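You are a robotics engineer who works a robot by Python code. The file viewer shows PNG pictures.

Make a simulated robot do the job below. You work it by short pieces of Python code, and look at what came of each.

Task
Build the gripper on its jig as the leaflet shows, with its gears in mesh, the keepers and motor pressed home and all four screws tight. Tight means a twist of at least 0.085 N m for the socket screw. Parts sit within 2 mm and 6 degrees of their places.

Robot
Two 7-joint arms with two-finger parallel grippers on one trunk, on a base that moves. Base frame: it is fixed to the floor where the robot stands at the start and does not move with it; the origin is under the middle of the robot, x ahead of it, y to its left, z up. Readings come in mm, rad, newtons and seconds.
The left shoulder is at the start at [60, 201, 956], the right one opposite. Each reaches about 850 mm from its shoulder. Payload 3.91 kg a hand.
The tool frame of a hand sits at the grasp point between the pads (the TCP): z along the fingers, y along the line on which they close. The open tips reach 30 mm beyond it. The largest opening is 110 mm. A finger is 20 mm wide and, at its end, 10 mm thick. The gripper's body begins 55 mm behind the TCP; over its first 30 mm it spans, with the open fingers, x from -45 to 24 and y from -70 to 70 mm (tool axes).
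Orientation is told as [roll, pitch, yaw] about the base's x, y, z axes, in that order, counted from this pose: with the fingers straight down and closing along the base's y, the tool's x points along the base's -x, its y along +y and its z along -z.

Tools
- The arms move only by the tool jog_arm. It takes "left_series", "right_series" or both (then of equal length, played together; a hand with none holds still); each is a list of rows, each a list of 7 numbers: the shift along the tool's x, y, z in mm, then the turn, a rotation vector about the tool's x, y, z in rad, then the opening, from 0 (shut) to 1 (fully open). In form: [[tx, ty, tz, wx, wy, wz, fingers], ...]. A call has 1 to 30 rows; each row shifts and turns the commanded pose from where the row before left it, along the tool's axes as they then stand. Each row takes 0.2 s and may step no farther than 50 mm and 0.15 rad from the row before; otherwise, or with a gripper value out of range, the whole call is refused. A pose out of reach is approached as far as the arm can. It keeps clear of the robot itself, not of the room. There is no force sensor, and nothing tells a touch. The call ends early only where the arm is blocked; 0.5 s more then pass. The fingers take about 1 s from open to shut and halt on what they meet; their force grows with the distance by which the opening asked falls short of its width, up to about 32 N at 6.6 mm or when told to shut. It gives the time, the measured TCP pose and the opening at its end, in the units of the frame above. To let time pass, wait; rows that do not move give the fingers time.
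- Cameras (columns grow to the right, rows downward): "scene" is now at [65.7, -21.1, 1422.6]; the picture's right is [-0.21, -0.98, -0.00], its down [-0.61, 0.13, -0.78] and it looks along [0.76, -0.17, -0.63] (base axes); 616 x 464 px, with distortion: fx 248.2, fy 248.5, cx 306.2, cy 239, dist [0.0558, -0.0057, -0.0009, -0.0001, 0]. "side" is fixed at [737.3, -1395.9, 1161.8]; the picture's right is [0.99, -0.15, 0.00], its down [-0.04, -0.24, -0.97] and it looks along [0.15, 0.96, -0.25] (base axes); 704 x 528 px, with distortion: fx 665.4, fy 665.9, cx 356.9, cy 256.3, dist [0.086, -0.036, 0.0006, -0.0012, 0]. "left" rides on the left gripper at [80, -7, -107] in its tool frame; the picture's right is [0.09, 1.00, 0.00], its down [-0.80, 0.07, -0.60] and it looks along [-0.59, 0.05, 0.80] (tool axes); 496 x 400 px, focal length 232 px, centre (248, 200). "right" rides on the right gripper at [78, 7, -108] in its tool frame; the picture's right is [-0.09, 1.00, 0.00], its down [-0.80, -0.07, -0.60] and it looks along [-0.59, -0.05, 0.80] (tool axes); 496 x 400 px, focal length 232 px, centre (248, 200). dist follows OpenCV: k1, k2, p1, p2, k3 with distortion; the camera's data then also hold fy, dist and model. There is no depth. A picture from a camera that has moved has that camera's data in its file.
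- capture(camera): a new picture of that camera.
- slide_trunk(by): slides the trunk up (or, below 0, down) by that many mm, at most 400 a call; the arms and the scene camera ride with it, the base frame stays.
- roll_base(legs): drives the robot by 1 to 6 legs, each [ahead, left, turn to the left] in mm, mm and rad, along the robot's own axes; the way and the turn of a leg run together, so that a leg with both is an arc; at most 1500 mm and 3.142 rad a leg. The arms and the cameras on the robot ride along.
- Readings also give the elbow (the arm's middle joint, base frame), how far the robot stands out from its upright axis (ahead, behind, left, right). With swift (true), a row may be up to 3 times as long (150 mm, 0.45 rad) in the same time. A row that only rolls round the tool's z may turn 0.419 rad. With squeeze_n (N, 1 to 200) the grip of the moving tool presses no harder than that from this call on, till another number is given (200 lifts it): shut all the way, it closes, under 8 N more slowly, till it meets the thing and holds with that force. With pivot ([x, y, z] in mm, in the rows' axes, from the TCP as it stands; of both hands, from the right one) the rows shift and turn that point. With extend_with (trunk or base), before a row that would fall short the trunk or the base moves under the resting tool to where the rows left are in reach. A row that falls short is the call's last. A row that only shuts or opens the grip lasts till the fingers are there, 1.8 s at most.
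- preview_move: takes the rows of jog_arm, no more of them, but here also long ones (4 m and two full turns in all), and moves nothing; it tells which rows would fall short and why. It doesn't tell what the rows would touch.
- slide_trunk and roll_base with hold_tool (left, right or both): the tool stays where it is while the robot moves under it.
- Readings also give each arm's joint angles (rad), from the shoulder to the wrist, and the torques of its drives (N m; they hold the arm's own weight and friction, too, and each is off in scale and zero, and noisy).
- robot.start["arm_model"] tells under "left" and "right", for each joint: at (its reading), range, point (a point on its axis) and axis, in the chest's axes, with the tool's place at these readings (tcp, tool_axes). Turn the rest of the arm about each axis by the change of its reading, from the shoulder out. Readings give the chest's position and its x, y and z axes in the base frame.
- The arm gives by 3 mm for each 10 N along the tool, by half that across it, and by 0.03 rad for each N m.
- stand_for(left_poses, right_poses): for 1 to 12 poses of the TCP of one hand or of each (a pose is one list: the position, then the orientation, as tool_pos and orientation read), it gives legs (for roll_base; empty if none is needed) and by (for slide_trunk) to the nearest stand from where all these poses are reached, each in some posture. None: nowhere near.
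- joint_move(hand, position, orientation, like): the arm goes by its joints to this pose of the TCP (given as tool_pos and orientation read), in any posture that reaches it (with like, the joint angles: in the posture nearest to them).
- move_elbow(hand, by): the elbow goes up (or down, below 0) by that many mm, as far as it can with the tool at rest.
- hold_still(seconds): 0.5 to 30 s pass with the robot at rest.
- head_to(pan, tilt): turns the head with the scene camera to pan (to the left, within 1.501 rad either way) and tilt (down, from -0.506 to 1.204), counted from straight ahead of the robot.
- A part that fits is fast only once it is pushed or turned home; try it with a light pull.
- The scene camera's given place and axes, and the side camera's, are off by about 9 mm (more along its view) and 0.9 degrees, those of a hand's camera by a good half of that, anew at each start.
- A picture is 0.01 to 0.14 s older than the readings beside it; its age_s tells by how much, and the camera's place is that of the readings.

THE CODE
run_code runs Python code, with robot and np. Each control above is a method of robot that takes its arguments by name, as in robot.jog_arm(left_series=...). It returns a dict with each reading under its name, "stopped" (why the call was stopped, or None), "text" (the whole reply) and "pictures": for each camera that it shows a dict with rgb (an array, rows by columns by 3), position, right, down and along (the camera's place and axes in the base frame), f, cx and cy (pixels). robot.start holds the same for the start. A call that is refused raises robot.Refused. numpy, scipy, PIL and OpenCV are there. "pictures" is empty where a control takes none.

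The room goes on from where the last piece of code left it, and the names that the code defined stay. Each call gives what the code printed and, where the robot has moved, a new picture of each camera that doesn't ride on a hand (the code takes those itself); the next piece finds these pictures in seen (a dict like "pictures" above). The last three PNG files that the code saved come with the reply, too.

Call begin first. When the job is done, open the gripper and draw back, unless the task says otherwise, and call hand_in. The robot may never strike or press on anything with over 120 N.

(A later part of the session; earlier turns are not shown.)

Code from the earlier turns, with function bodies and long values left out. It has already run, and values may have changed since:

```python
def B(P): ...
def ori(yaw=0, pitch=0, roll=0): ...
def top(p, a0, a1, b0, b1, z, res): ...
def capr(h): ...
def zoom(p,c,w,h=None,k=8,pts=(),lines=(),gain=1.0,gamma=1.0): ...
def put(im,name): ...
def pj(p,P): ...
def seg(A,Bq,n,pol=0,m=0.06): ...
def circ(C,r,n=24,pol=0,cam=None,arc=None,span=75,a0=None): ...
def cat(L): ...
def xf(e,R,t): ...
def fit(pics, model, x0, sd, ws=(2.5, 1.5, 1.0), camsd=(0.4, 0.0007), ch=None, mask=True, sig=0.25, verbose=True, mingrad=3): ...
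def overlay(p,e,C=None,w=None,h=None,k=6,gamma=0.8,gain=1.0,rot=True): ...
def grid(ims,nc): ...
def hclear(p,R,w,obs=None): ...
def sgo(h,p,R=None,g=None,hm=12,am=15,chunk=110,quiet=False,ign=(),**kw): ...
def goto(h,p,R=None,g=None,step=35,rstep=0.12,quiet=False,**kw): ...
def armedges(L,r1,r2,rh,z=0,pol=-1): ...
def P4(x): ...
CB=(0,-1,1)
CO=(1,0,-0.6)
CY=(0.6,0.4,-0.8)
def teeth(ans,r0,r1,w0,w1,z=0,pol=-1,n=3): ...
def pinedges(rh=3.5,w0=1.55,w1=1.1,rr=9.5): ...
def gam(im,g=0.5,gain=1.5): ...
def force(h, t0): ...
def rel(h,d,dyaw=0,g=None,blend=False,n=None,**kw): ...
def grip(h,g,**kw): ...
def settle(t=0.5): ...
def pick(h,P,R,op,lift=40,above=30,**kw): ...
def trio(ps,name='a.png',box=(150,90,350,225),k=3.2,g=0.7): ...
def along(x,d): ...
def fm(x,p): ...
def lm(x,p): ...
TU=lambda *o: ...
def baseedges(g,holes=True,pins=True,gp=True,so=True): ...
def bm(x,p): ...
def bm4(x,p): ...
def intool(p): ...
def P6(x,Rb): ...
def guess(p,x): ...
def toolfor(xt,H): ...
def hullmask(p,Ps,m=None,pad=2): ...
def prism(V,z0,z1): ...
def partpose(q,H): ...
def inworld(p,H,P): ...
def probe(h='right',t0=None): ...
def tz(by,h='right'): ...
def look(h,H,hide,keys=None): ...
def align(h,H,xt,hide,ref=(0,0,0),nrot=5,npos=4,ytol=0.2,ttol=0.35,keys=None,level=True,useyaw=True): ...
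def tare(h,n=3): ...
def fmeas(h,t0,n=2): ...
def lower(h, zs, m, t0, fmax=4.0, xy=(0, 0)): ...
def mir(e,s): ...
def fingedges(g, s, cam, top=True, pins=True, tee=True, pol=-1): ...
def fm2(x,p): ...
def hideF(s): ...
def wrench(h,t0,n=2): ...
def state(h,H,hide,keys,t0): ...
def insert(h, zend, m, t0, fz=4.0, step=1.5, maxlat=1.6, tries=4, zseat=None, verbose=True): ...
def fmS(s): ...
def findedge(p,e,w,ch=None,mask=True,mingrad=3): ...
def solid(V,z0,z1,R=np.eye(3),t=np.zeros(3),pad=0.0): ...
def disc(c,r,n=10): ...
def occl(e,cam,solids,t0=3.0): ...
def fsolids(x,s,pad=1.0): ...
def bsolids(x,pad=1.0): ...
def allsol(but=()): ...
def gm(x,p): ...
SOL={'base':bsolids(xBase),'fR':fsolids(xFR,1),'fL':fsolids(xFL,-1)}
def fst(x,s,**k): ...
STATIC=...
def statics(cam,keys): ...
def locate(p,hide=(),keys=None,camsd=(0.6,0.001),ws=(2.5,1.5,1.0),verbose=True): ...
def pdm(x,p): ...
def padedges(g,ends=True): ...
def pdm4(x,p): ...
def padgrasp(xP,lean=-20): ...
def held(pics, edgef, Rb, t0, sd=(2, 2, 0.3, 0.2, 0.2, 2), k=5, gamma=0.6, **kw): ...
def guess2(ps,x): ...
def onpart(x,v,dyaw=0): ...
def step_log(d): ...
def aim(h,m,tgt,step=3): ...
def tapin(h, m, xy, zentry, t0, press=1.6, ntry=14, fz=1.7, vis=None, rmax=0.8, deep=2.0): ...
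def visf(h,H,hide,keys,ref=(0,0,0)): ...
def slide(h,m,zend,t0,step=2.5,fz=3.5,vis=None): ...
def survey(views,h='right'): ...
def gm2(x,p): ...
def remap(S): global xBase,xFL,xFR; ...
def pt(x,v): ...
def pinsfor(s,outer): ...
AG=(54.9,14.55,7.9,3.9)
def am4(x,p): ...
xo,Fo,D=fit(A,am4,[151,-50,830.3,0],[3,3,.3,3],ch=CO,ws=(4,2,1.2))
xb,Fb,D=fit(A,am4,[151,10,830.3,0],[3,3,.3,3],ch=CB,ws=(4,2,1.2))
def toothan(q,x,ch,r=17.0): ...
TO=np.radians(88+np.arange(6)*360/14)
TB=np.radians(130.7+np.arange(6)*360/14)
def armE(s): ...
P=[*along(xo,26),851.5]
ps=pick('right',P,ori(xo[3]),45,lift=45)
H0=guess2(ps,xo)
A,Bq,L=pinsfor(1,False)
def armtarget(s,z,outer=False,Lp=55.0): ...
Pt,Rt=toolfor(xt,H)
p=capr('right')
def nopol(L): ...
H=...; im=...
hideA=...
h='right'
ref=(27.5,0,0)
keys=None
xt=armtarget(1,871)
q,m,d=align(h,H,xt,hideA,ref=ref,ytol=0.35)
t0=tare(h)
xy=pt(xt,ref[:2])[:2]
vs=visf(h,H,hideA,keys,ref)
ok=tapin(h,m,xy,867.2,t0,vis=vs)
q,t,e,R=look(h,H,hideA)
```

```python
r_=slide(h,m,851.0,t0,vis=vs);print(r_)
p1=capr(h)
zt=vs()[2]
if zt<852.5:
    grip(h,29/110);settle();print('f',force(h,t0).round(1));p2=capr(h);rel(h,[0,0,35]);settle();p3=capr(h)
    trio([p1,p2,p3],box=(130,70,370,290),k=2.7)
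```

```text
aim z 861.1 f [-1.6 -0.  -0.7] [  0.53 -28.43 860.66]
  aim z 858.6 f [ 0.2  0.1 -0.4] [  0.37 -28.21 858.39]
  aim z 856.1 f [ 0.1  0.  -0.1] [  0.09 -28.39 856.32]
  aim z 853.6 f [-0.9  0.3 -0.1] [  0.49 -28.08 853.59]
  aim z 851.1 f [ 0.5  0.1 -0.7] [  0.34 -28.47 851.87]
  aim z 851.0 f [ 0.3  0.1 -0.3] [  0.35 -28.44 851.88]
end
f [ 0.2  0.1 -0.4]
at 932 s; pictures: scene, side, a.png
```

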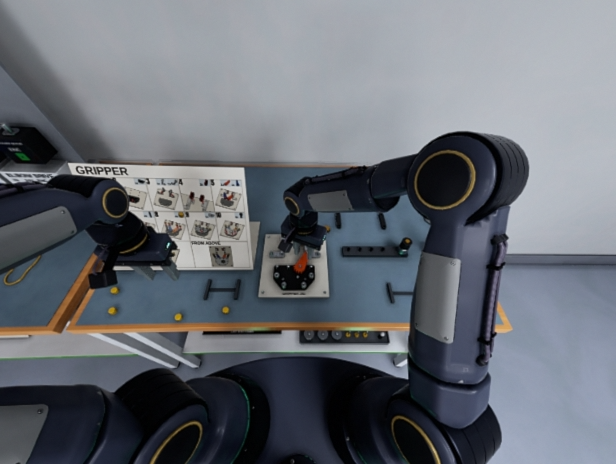

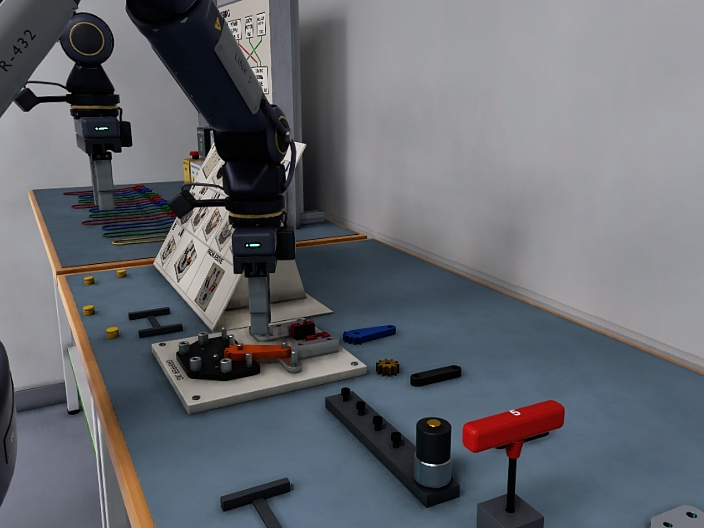

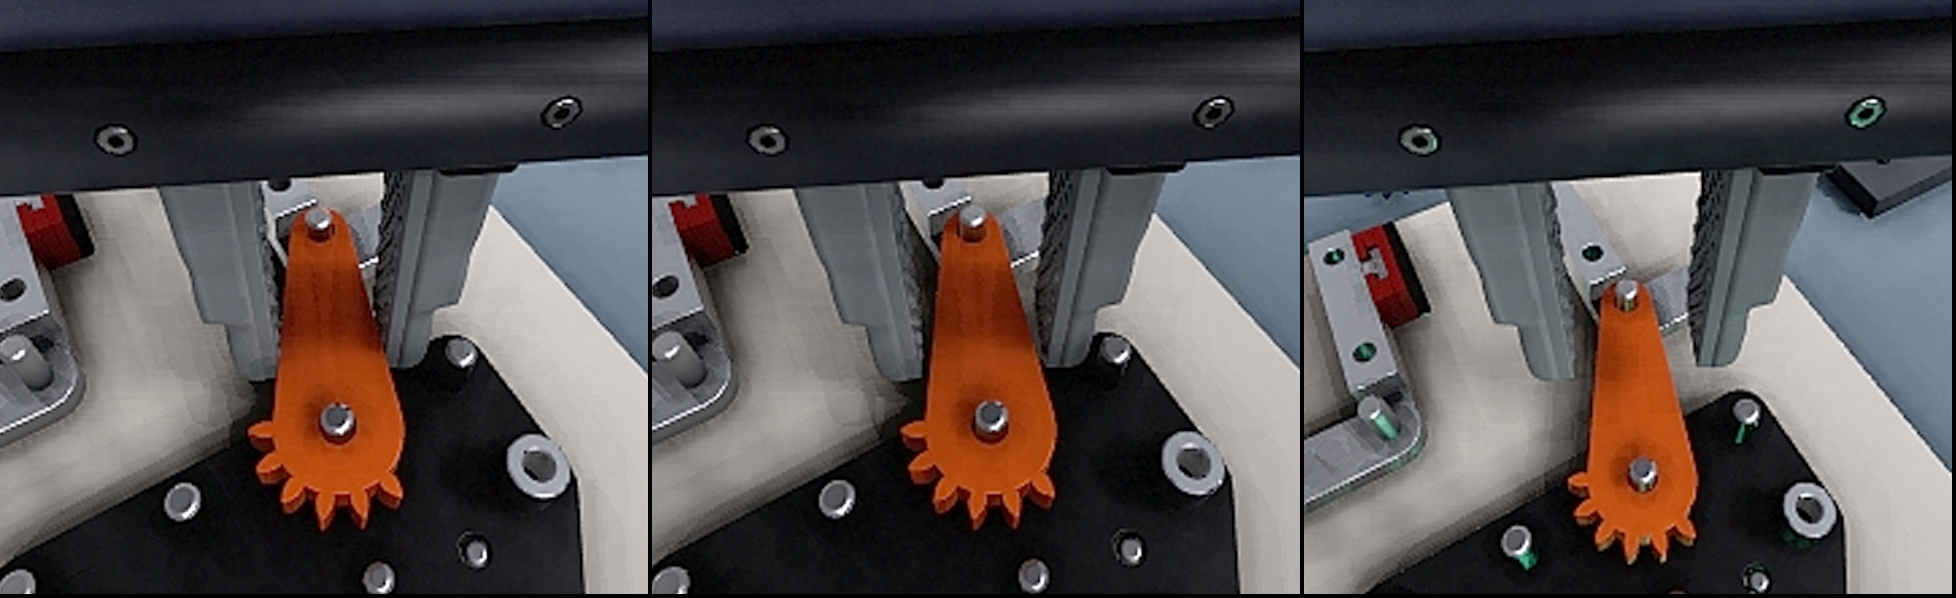

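```python
def armsol(x,pad=0.7):
    R,t=P4(x);V=np.vstack([np.array(disc((0,0),15,12)),np.array(disc((55,0),8,12))]);return [solid(V,-10,0,R,t,pad),solid(disc((0,0),20,12),-10,0,R,t,0)]
xO=np.array(armtarget(1,850.8));SOL['aO']=armsol(xO)
q=locate(p3)
xO,_,_=fit([q],lambda x,p:xf(cat(nopol(armE(1)[:3]+armE(1)[5:])),*P4(x)),xO,[.5,.5,.5,.5],camsd=None,mask=hullmask(q,[]))
P=[*along(xb,26),851.5]
sgo(h,[P[0],P[1],905],ori(xb[3]),g=45/110,quiet=True);settle();p=capr(h)
xb2,_,_=fit([p],am4,xb,[1,1,0.01,1],ch=CB,camsd=None)
P=[*along(xb2,26),851.5]
ps=pick('right',P,ori(xb2[3]),45,lift=50)
trio(ps,box=(150,60,350,235))
H0=guess2(ps,[*xb2[:2],830.07,xb2[3]]);print(H0[1].round(2))
H,im=held([ps[2]],lambda c:armE(-1),H0[0],H0[1],sd=(1.5,1.5,0.2,0.3,0.3,2),ch=CB);print(H[1].round(2))
xt=armtarget(-1,872);print(xt)
Pt,Rt=toolfor(xt,H);print(hclear(Pt,Rt,30),hclear(Pt-[0,0,21],Rt,30))
sgo('right',Pt+[0,0,10],Rt);goto('right',Pt,Rt);settle()
p=capr('right')
for ch,ef in((CB,lambda c:armE(-1)),(None,lambda c:nopol(armE(-1))),((0,0,1),lambda c:nopol(armE(-1)))):
    Hn,im=held([ps[2],p],ef,H0[0],H0[1],sd=(1.5,1.5,0.2,0.3,0.3,2),ch=ch);print(Hn[1].round(2))
    if ch is None: H=Hn;put(im,'b.png')
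q,t,e,R=look('right',H,hideA);print(t.round(2),e.round(2),len(q['_e'][0]))
put(overlay(q,q['_e'],k=4),'c.png')
```

```text
located: n 350 med 0.16 shift [-0.16  0.3   0.83] [-0.   0.3 -1.5]
fit n 80 med 0.187 inl 0.85 
 x [-24.58 -16.92 850.16 -23.8 ] 
 sd [0.09 0.06 0.24 0.07]
fit n 76 med 0.09 inl 0.97 
 x [151.17   9.99 830.07   0.32] 
 sd [0.05 0.05 0.01 0.09]
width 24.3 f [ 0.7 -0.1 -0.5] dev [-0.2  0.7  0.1]
 arm {'leaflet': 74.1} hand {} elbow [ -79. -147. 1152.] chest z 1046.2
lifted, width 24.3
[25.53 -1.16 22.14]
fit n 91 med 0.188 inl 0.8 
 x [ 0.19  1.07 -0.1  -0.01  0.48 -0.08] 
 sd [0.09 0.04 0.18 0.28 0.13 0.07]
[25.34 -0.1  22.23]
[np.float64(-25.02996140169006), np.float64(17.813808866494966), 872, np.float64(23.126951378134752)]
{'leaflet': 36.1, 'leafsup': 97.9, 'wall': 427.8, 'panel': 641.9, 'key': 370.8, 'motor': 280.7, 'foot': 81.6} {'leaflet': 26.8, 'leafsup': 98.0, 'wall': 427.8, 'panel': 641.9, 'key': 370.6, 'motor': 276.9, 'foot': 73.2}
right p [ -3.18  27.94 905.8 ] yaw,pitch,roll [22.99  0.69  0.06] w 24.3 q [-0.433, 0.892, 0.232, 1.569, -0.579, 0.976, 0.588]
 arm {'leaflet': 75.0} hand {'leaflet': 42.5} elbow [-152. -190. 1283.] chest z 1046.2
right p [ -2.14  28.54 895.2 ] yaw,pitch,roll [22.99  0.57  0.06] w 24.3 q [-0.415, 0.913, 0.244, 1.569, -0.604, 0.963, 0.602]
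fit n 182 med 0.168 inl 0.82 
 x [ 0.26  1.06 -0.12  0.03  0.63 -0.09] 
 sd [0.07 0.03 0.17 0.26 0.11 0.04]
[25.27 -0.1  22.26]
fit n 191 med 0.202 inl 0.86 
 x [ 0.19  1.08 -0.04  0.14  0.49 -0.09] 
 sd [0.07 0.02 0.17 0.25 0.11 0.04]
[25.33 -0.08 22.17]
fit n 190 med 0.173 inl 0.87 
 x [ 0.19  1.08 -0.03  0.19  0.47 -0.09] 
 sd [0.07 0.02 0.17 0.25 0.11 0.03]
[25.34 -0.09 22.17]
[-25.99  17.44 873.39] [23.13 -0.1   0.09] 303
at 944 s; pictures: scene, side, a.png, b.png, c.png
```

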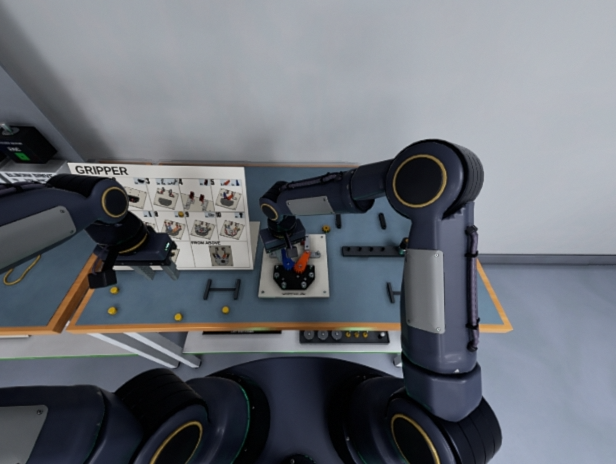

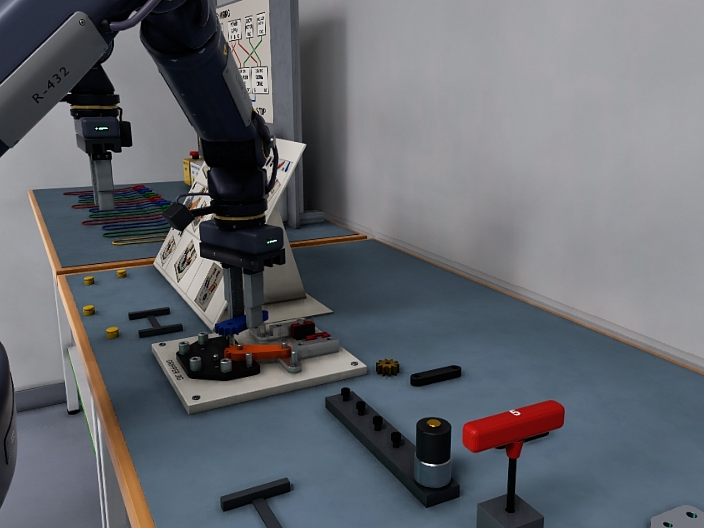

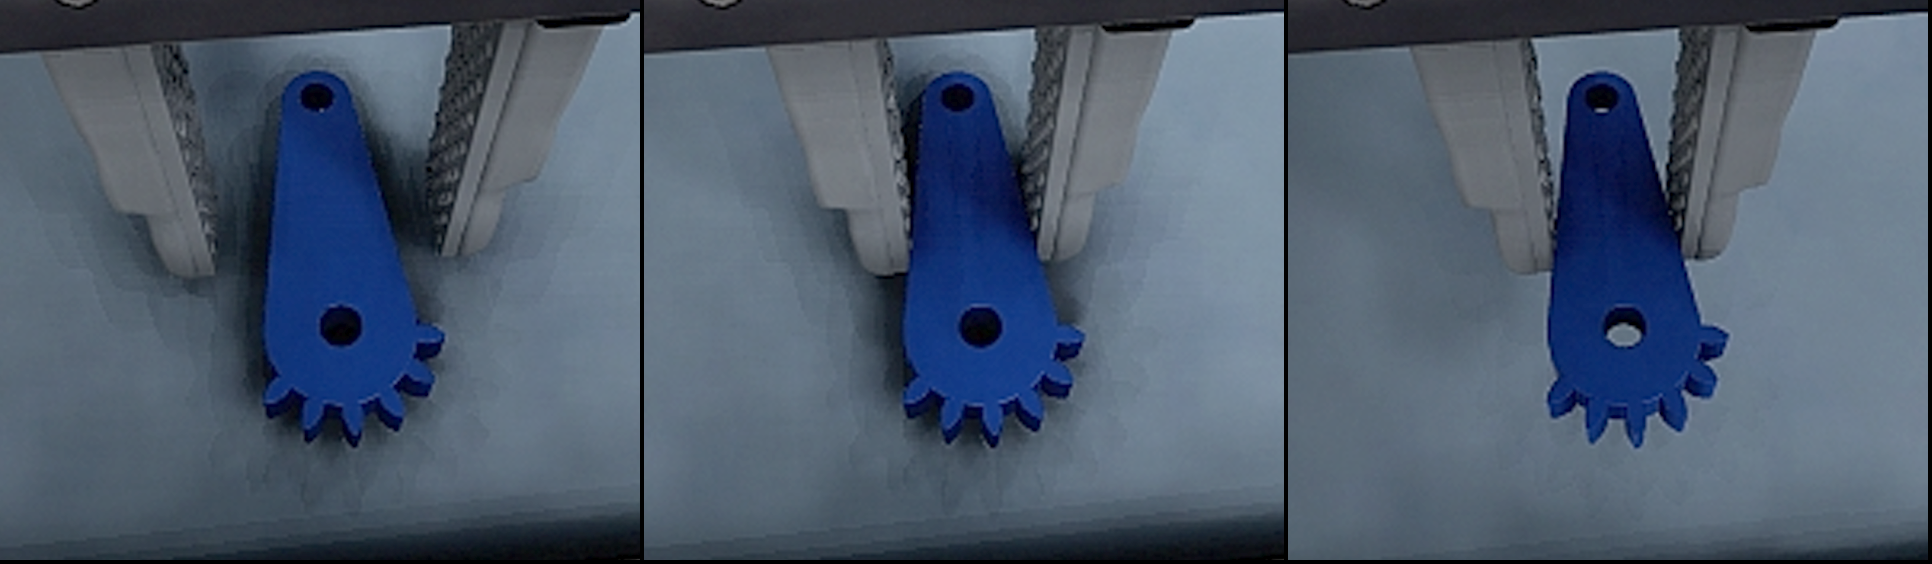

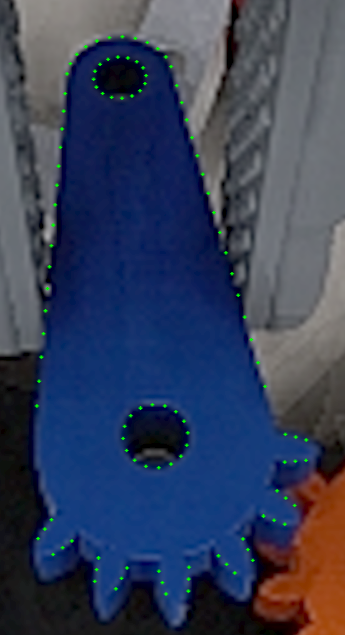

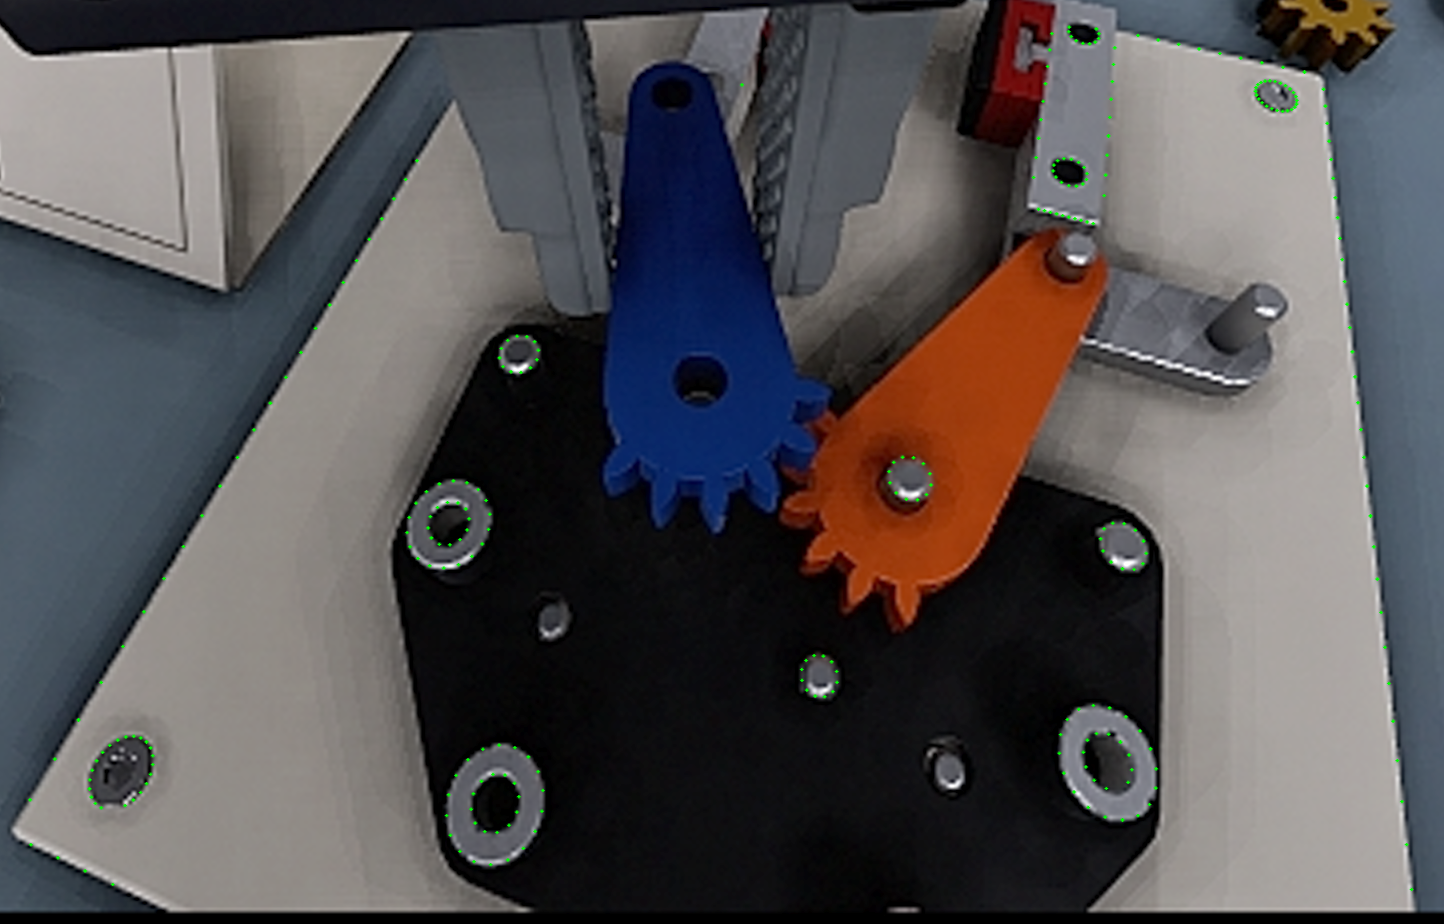

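```python
xt=armtarget(-1,871)
q,m,d=align(h,H,xt,hideA,ref=ref,ytol=0.35)
t0=tare(h);xy=pt(xt,ref[:2])[:2];vs=visf(h,H,hideA,keys,ref)
ok=tapin(h,m,xy,867.2,t0,vis=vs);print(ok)
q,t,e,R=look(h,H,hideA);print(t.round(2),e.round(2));put(overlay(q,q['_e'],k=4),'a.png')
```

```text
off [ 0.93  0.43 -2.5 ] yaw -0.01 tilt [-0.09  0.1 ] n 304
 mean off [-0.    0.03  0.12] scatter [0.09 0.15 0.32] last [-0.02  0.14  0.59] yaw [23.15 -0.07  0.12]
  try 0 [0. 0.] f [-1.3  0.6  2.1] [  0.56  28.81 866.21]
  try 1 [-0.  0.] f [-1.2  0.6  1.2] [  0.47  28.65 866.09]
   deeper: f [-2.9  0.4  0.6] [  0.35  28.47 863.09]
True
[-24.92  17.61 863.13] [23.25  0.07  0.12]
at 956 s; pictures: scene, side, a.png
```

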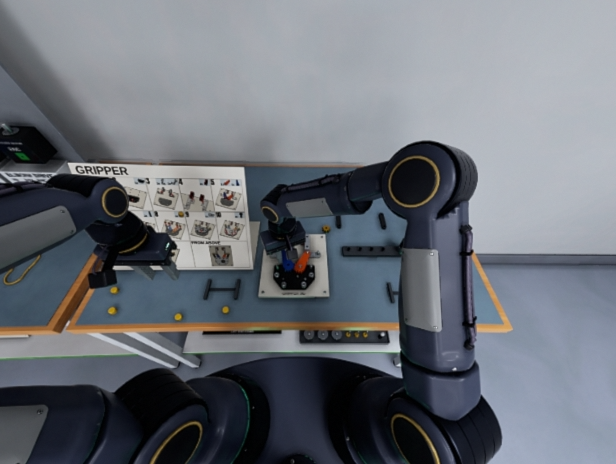

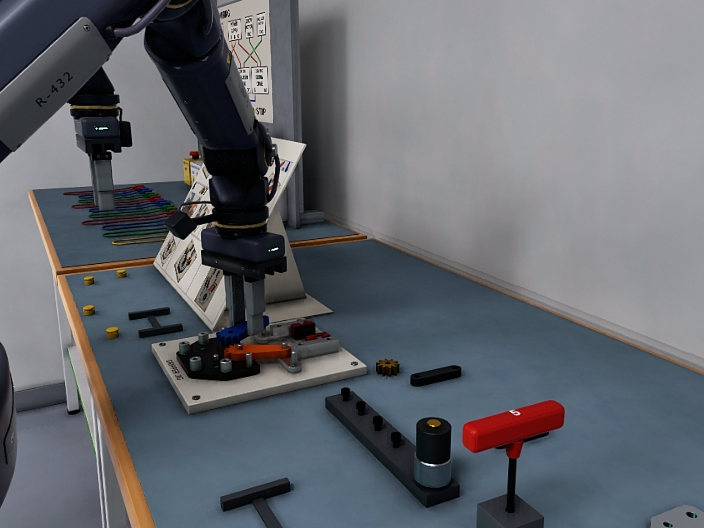

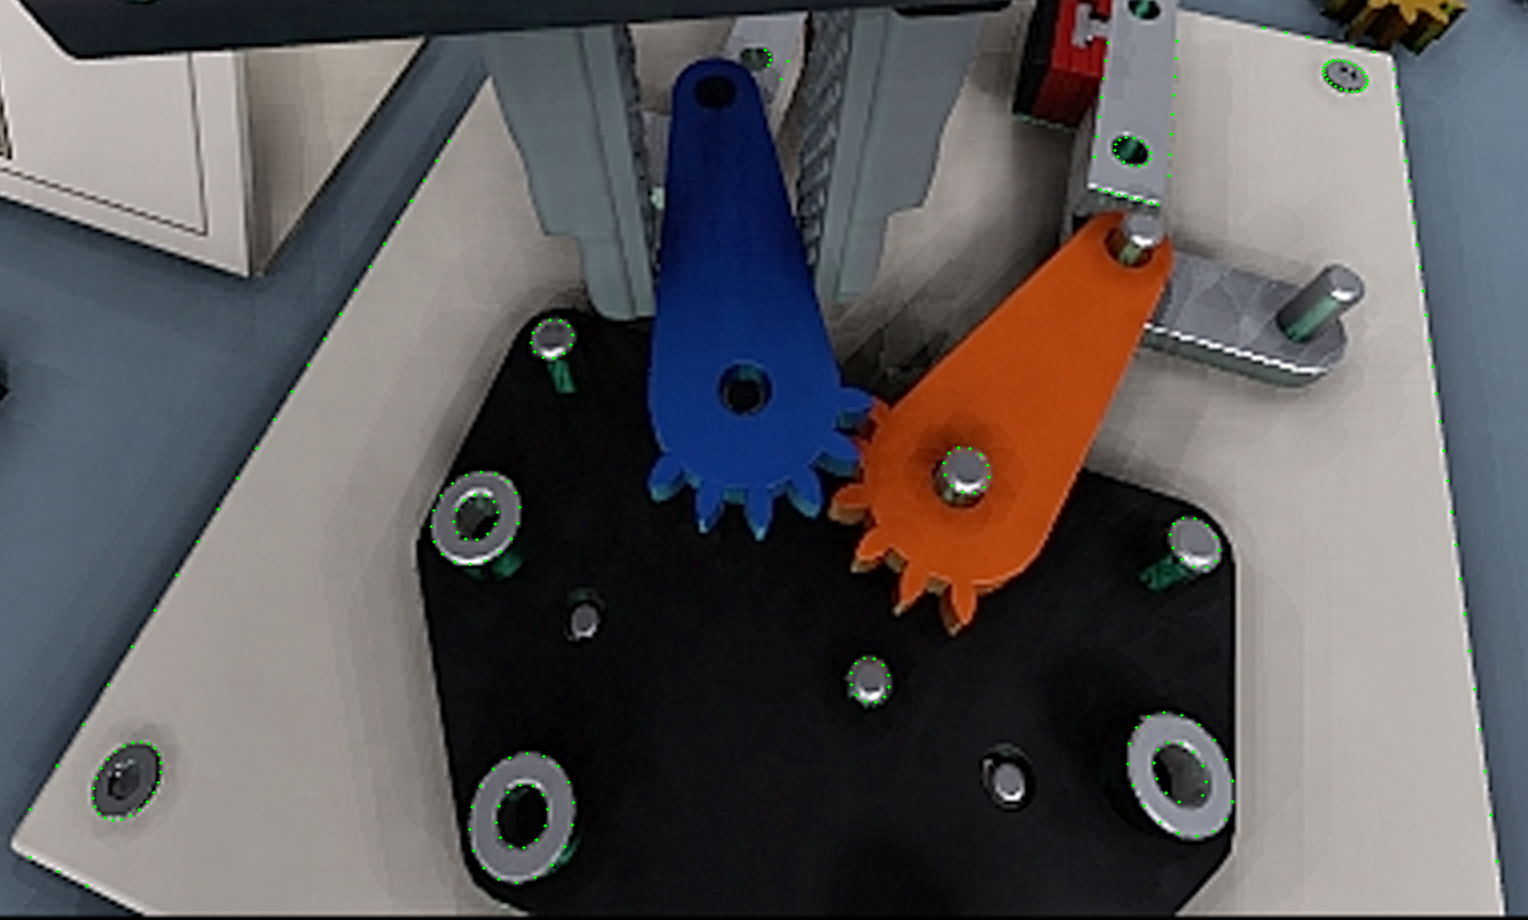

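```python
Hn,im=held([q],lambda c:nopol(armE(-1)),H[0],H[1],sd=(.5,.5,0.3,1,1,1));
rel(h,[-0.5,0.1,-1.0],step=1.5);print(fmeas(h,t0).round(1),vs().round(2))
r_=slide(h,m,851.0,t0,vis=vs);print(r_)
p1=capr(h)
Hn,im=held([p1],lambda c:nopol(armE(-1)),H[0],H[1],sd=(.5,.5,0.3,1,1,1));
put(im,'b.png');trio([p1],box=(130,70,370,290),k=4)
```

```text
fit n 95 med 0.142 inl 0.89 
 x [-0.74  0.01  0.06  0.17 -2.73  0.12] 
 sd [0.11 0.04 0.26 0.58 0.17 0.05]
[ 0.  -0.  -0.2] [  0.2   28.59 862.49]
  aim z 860.1 f [ 0.2 -0.1 -0.4] [  0.07  28.89 859.68]
  aim z 857.6 f [ 1.   0.1 -0.1] [  0.18  28.65 857.87]
  aim z 855.1 f [-1.8 -0.2  0. ] [  0.35  28.78 854.91]
  aim z 852.6 f [0.2 0.  0.1] [  0.3   28.51 853.35]
  aim z 851.0 f [ 0.7 -1.2  2.2] [  0.17  29.   852.24]
end
fit n 92 med 0.177 inl 0.72 
 x [-0.67 -0.    0.05  0.32 -1.29  0.13] 
 sd [0.11 0.03 0.26 0.57 0.19 0.05]
at 966 s; pictures: scene, side, b.png
```

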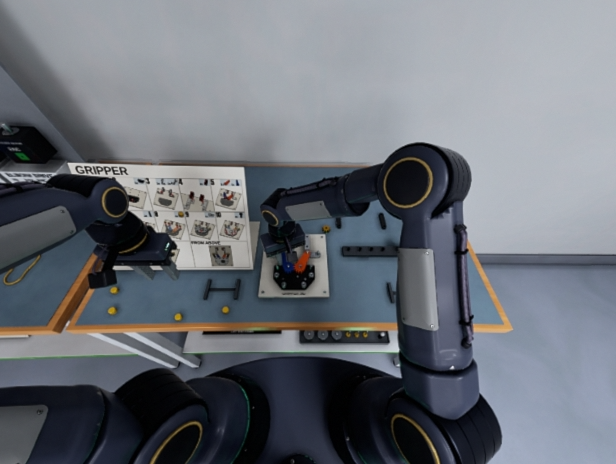

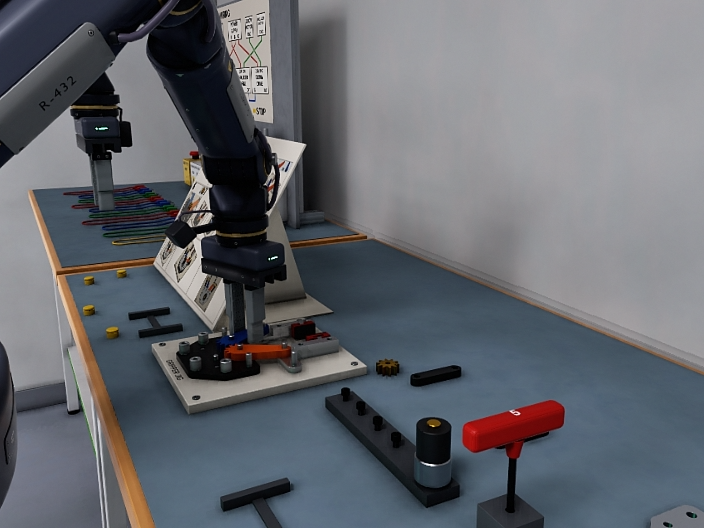

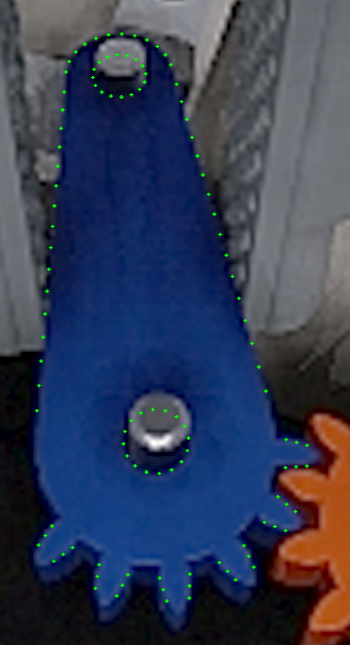

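```python
rel(h,[0,0,1.2]);grip(h,29/110);settle();print('f',force(h,t0).round(1));rel(h,[0,0,40]);settle()
xA=np.array(armtarget(-1,850.8));SOL['aB']=armsol(xA)
S=survey([((10,0,895),ori(0,-20)),((20,-10,895),ori(-30,-15)),((20,-20,900),ori(50,-10))])
def armst(x,s): return xf(cat(nopol(armE(s)[:3]+armE(s)[5:])),*P4(x))
Q=[locate(p) for p in S]
def aam(x,p): return cat([occl(armst(x[:4],1),p['position'],allsol(but=('aO','aB','base','fR','fL'))),occl(armst(x[4:],-1),p['position'],allsol(but=('aO','aB','base','fR','fL')))])
x,Qf,D=fit(Q,aam,[*xO,*xA],[.5,.5,.5,.5]*2,camsd=(0.1,0.0003));xO=x[:4].copy();xA=x[4:].copy()
put(overlay(Qf[0],aam(x,Qf[0]),k=6),'a.png')
put(gam(top(Q[0],-100,100,-100,100,850.6,6),0.7,1.2),'b.png')
```

```text
f [ 0.2  0.1 -0.1]
 located: n 299 med 0.2 shift [0.11 0.22 0.66] [ 0.9 -0.1 -0.4]
 located: n 310 med 0.2 shift [ 0.14 -0.69  0.38] [-0.2 -1.6  0.7]
 located: n 318 med 0.18 shift [-0.75 -0.87 -0.  ] [-0.2  0.5 -0.4]
fit n 452 med 0.157 inl 0.85 
 x [-24.83 -16.89 850.24 -23.97 -24.76  17.86 850.51  23.37] 
 sd [0.06 0.06 0.13 0.04 0.06 0.07 0.15 0.04]
at 977 s; pictures: scene, side, a.png, b.png
```

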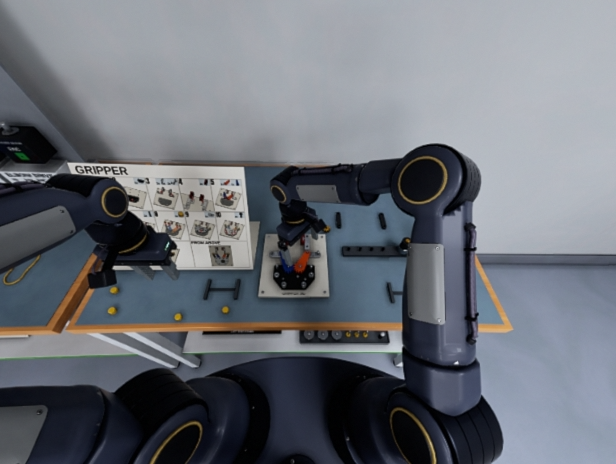

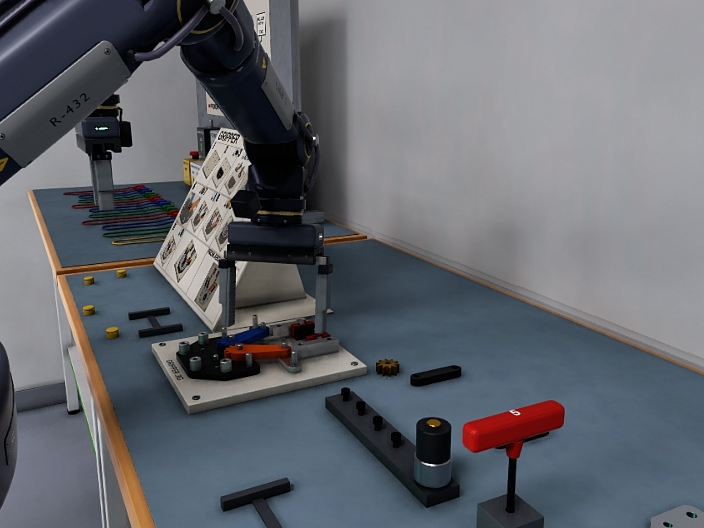

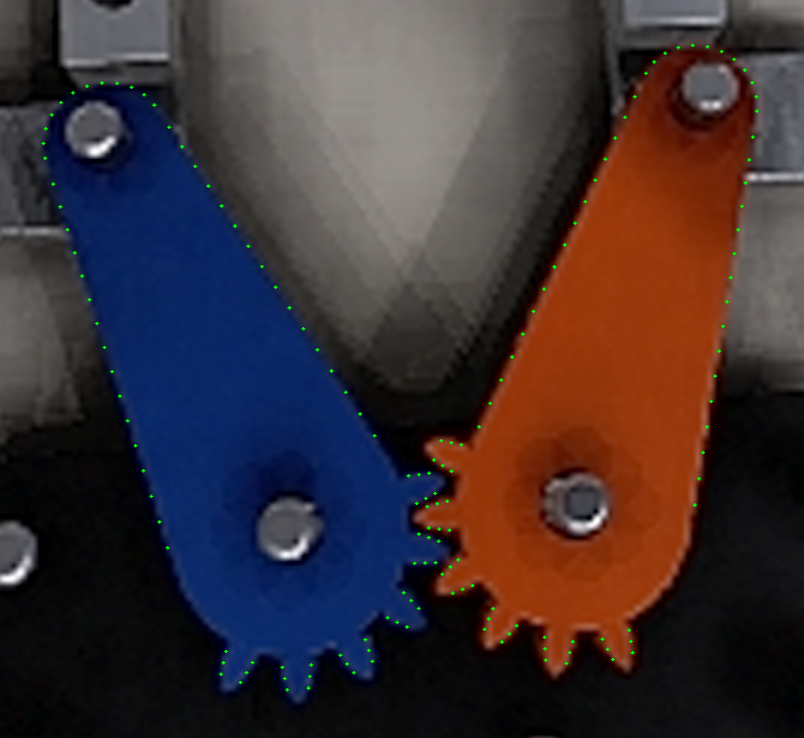

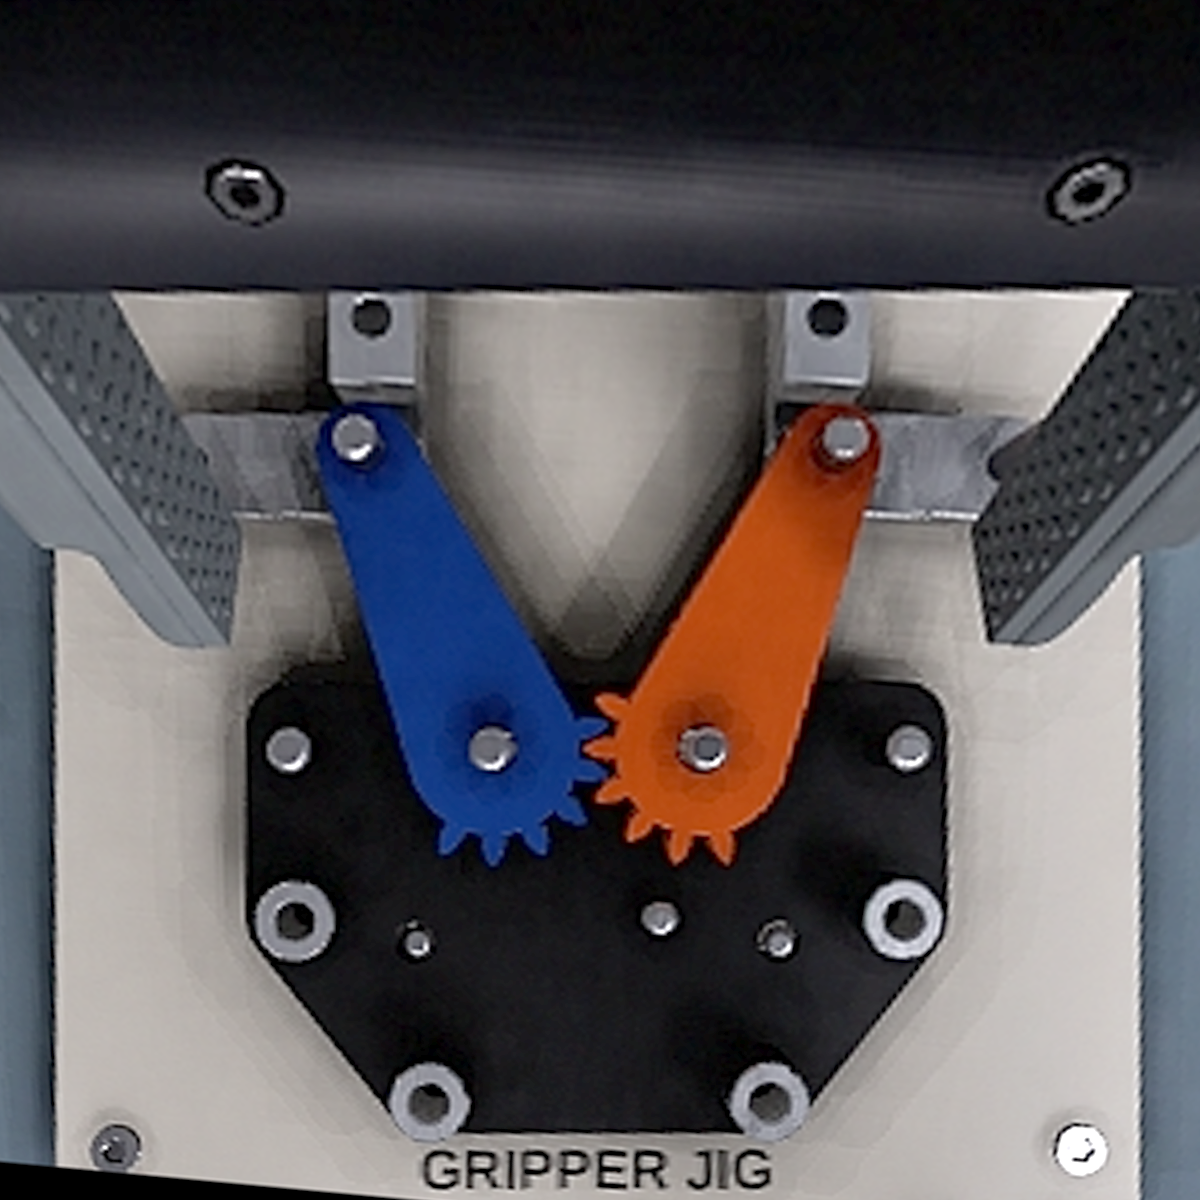

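```python
STATIC['aO']=lambda cam,x=xO.copy():[armst(x,1)];STATIC['aB']=lambda cam,x=xA.copy():[armst(x,-1)]
SOL['aO']=armsol(xO);SOL['aB']=armsol(xA)
S=survey([((150,-110,900),ori(0,0)),((165,-125,885),ori(0,-25)),((150,-115,890),ori(60,-5)),((150,-135,890),ori(-50,-5))])
def pm4(x,p): return xf(cat(nopol(pinedges(3.17,1.81,1.17,9.5))),*P4(x))
def pm4c(x,p): return xf(cat(pinedges(3.17,1.81,1.17,9.5)),*P4(x))
Q=[locate(p) for p in S]
xg,Fg,D=fit(Q,pm4c,[135.5,-105,832.5,0],[2,2,2,4],ws=(3,2,1.2),ch=CY,camsd=(0.3,0.0005))
xg,Fg,D=fit(Q,pm4,xg,[2,2,2,4],ws=(1.5,1.0),camsd=(0.3,0.0005));print(D.round(2))
put(grid([overlay(f,pm4(xg,f),k=7,w=80,h=80) for f in Fg[:3]],3),'a.png')
def linkE(L=55,r=8,rh=3.8): return [seg([0,-r,0],[L,-r,0],14),seg([L,r,0],[0,r,0],14),circ([L,0,0],r,10,a0=0,span=75),circ([0,0,0],r,10,a0=np.pi,span=75),circ([0,0,0],rh,16),circ([L,0,0],rh,16)]
put(grid([gam(top(f,120,225,-175,-85,830.1,5),0.55,1.3) for f in Q],4),'b.png')
```

```text
located: n 106 med 0.2 shift [-0.48  0.61 -0.19] [-0.  -1.5  0.6]
 located: n 111 med 0.22 shift [-0.28 -0.53  1.88] [ 0.8 -0.5 -0.8]
 located: n 150 med 0.17 shift [-0.09 -0.51  0.94] [0.7 0.1 2.1]
 located: n 47 med 0.18 shift [ 0.29 -0.79  0.97] [-0.   0.1  0.3]
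fit n 344 med 0.108 inl 0.98 
 x [ 136.18 -104.66  833.38   -0.31] 
 sd [0.16 0.16 0.37 0.07]
fit n 342 med 0.137 inl 0.91 
 x [ 136.18 -104.65  833.45   -0.32] 
 sd [0.16 0.16 0.39 0.08]
[[ 0.24 -0.22  0.06 -0.   -0.   -0.  ]
 [-0.31  0.14 -0.07  0.    0.    0.  ]
 [-0.    0.31  0.05  0.    0.   -0.  ]
 [ 0.07 -0.23 -0.04 -0.   -0.   -0.  ]]
at 990 s; pictures: scene, side, a.png, b.png
```

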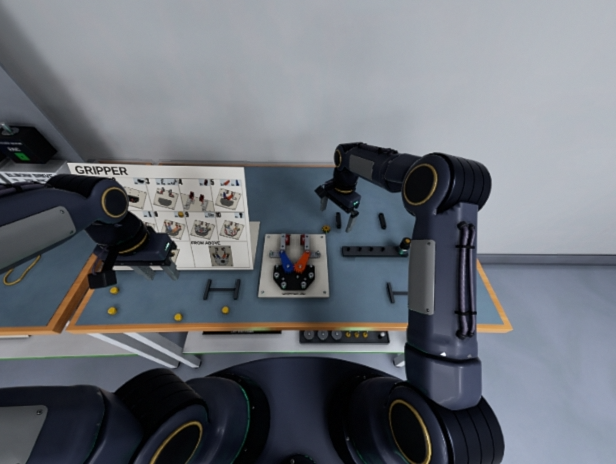

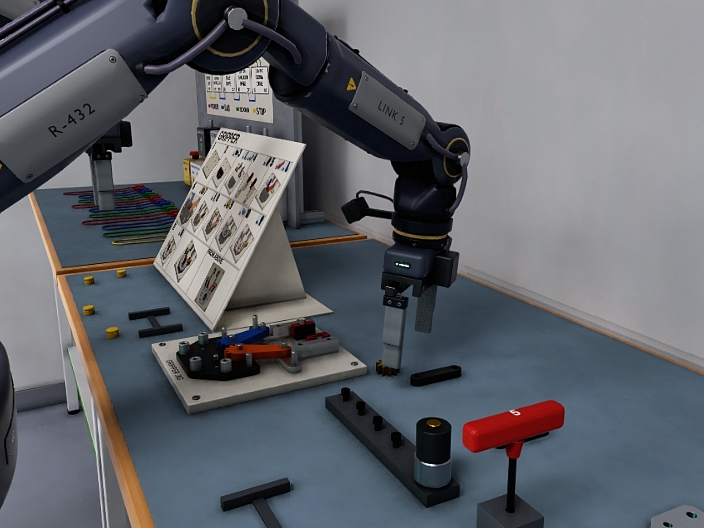

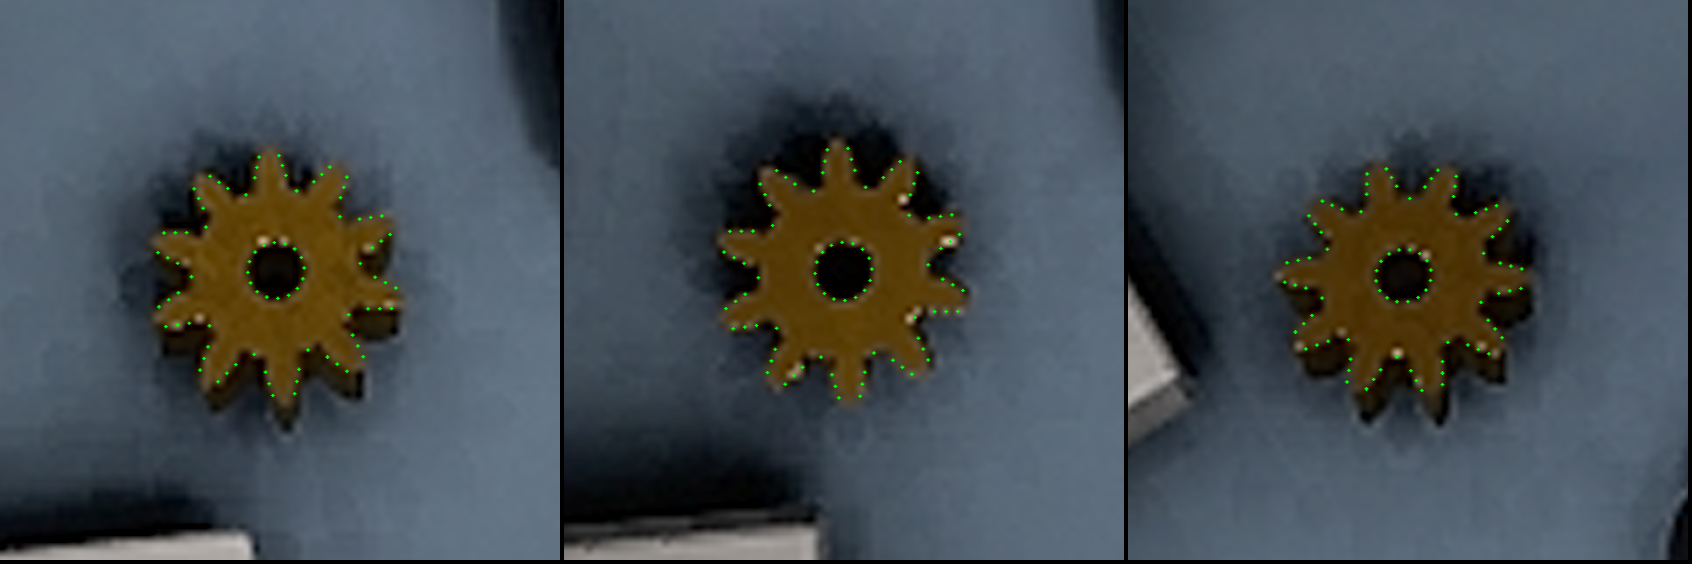

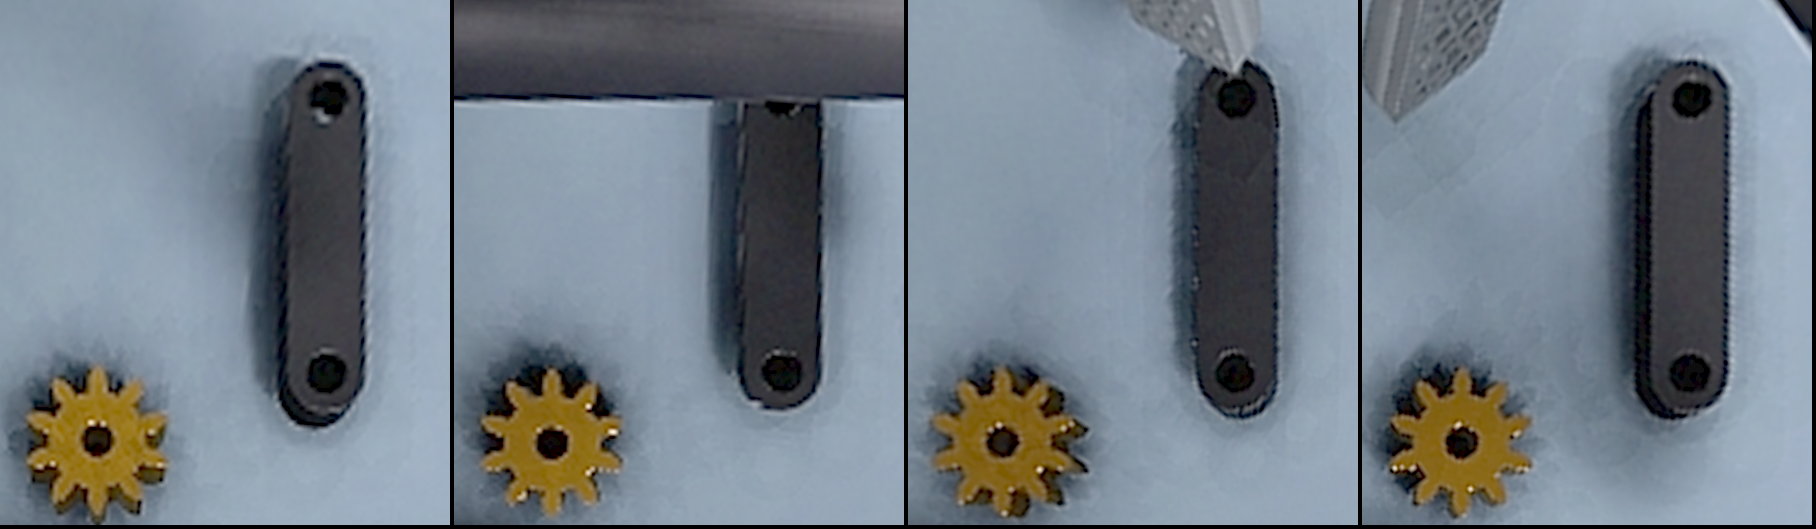

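```python
def pmS(x,p): return xf(cat(nopol(pinedges(*x[4:8]))),*P4(x))
x,Fg,D=fit(Q,pmS,[136.2,-104.65,832,-0.3,3.17,1.81,1.17,9.5],[2,2,3,4,.5,.5,.5,.5],ws=(1.5,1.2,1.0),camsd=(0.3,0.0005));print(D[:,:3].round(2))
def lm4(x,p): return xf(cat(linkE(x[4],x[5],x[6])),*P4(x))
xl1,Fl,D=fit([Q[0],Q[2],Q[3]],lm4,[150.5,-150.5,830.1,0,55,8,3.8],[2,2,2,2,.5,.5,.5],ws=(2,1.2,1.0),camsd=(0.3,0.0005))
# tooth tips top and bottom in the first view
put(grid([gam(np.rot90(zoom(f,pj(f,np.array([136.2,-104.6,828])),64,64,k=9),2),0.5,1.6) for f in (Q[0],Q[2],Q[3])],3),'a.png')
for z in(830,832):
  for f in (Q[0],):
    P_=np.array([[136.2-15,-104.6,z],[136.2-15,-104.6,820]]);c=pj(f,np.array([136.2,-104.6,828]));print(z,(64*9-((pj(f,P_)-np.round(c-32)+0.5)*9)).round())
```

```text
fit n 342 med 0.134 inl 0.89 
 x [ 136.35 -104.56  832.17   -0.32    3.23    1.83    1.24    9.62] 
 sd [0.18 0.16 0.67 0.08 0.03 0.03 0.03 0.05]
[[-0.01 -0.12  0.02]
 [-0.08  0.12 -0.01]
 [ 0.01 -0.04 -0.01]
 [ 0.08  0.04 -0.01]]
fit n 227 med 0.143 inl 0.85 
 x [ 150.38 -150.48  829.99   -0.31   55.      7.87    4.01] 
 sd [0.26 0.21 0.68 0.06 0.21 0.04 0.03]
830 [[298. 453.]
 [300. 483.]]
832 [[297. 446.]
 [300. 483.]]
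at 990 s; pictures: a.png
```

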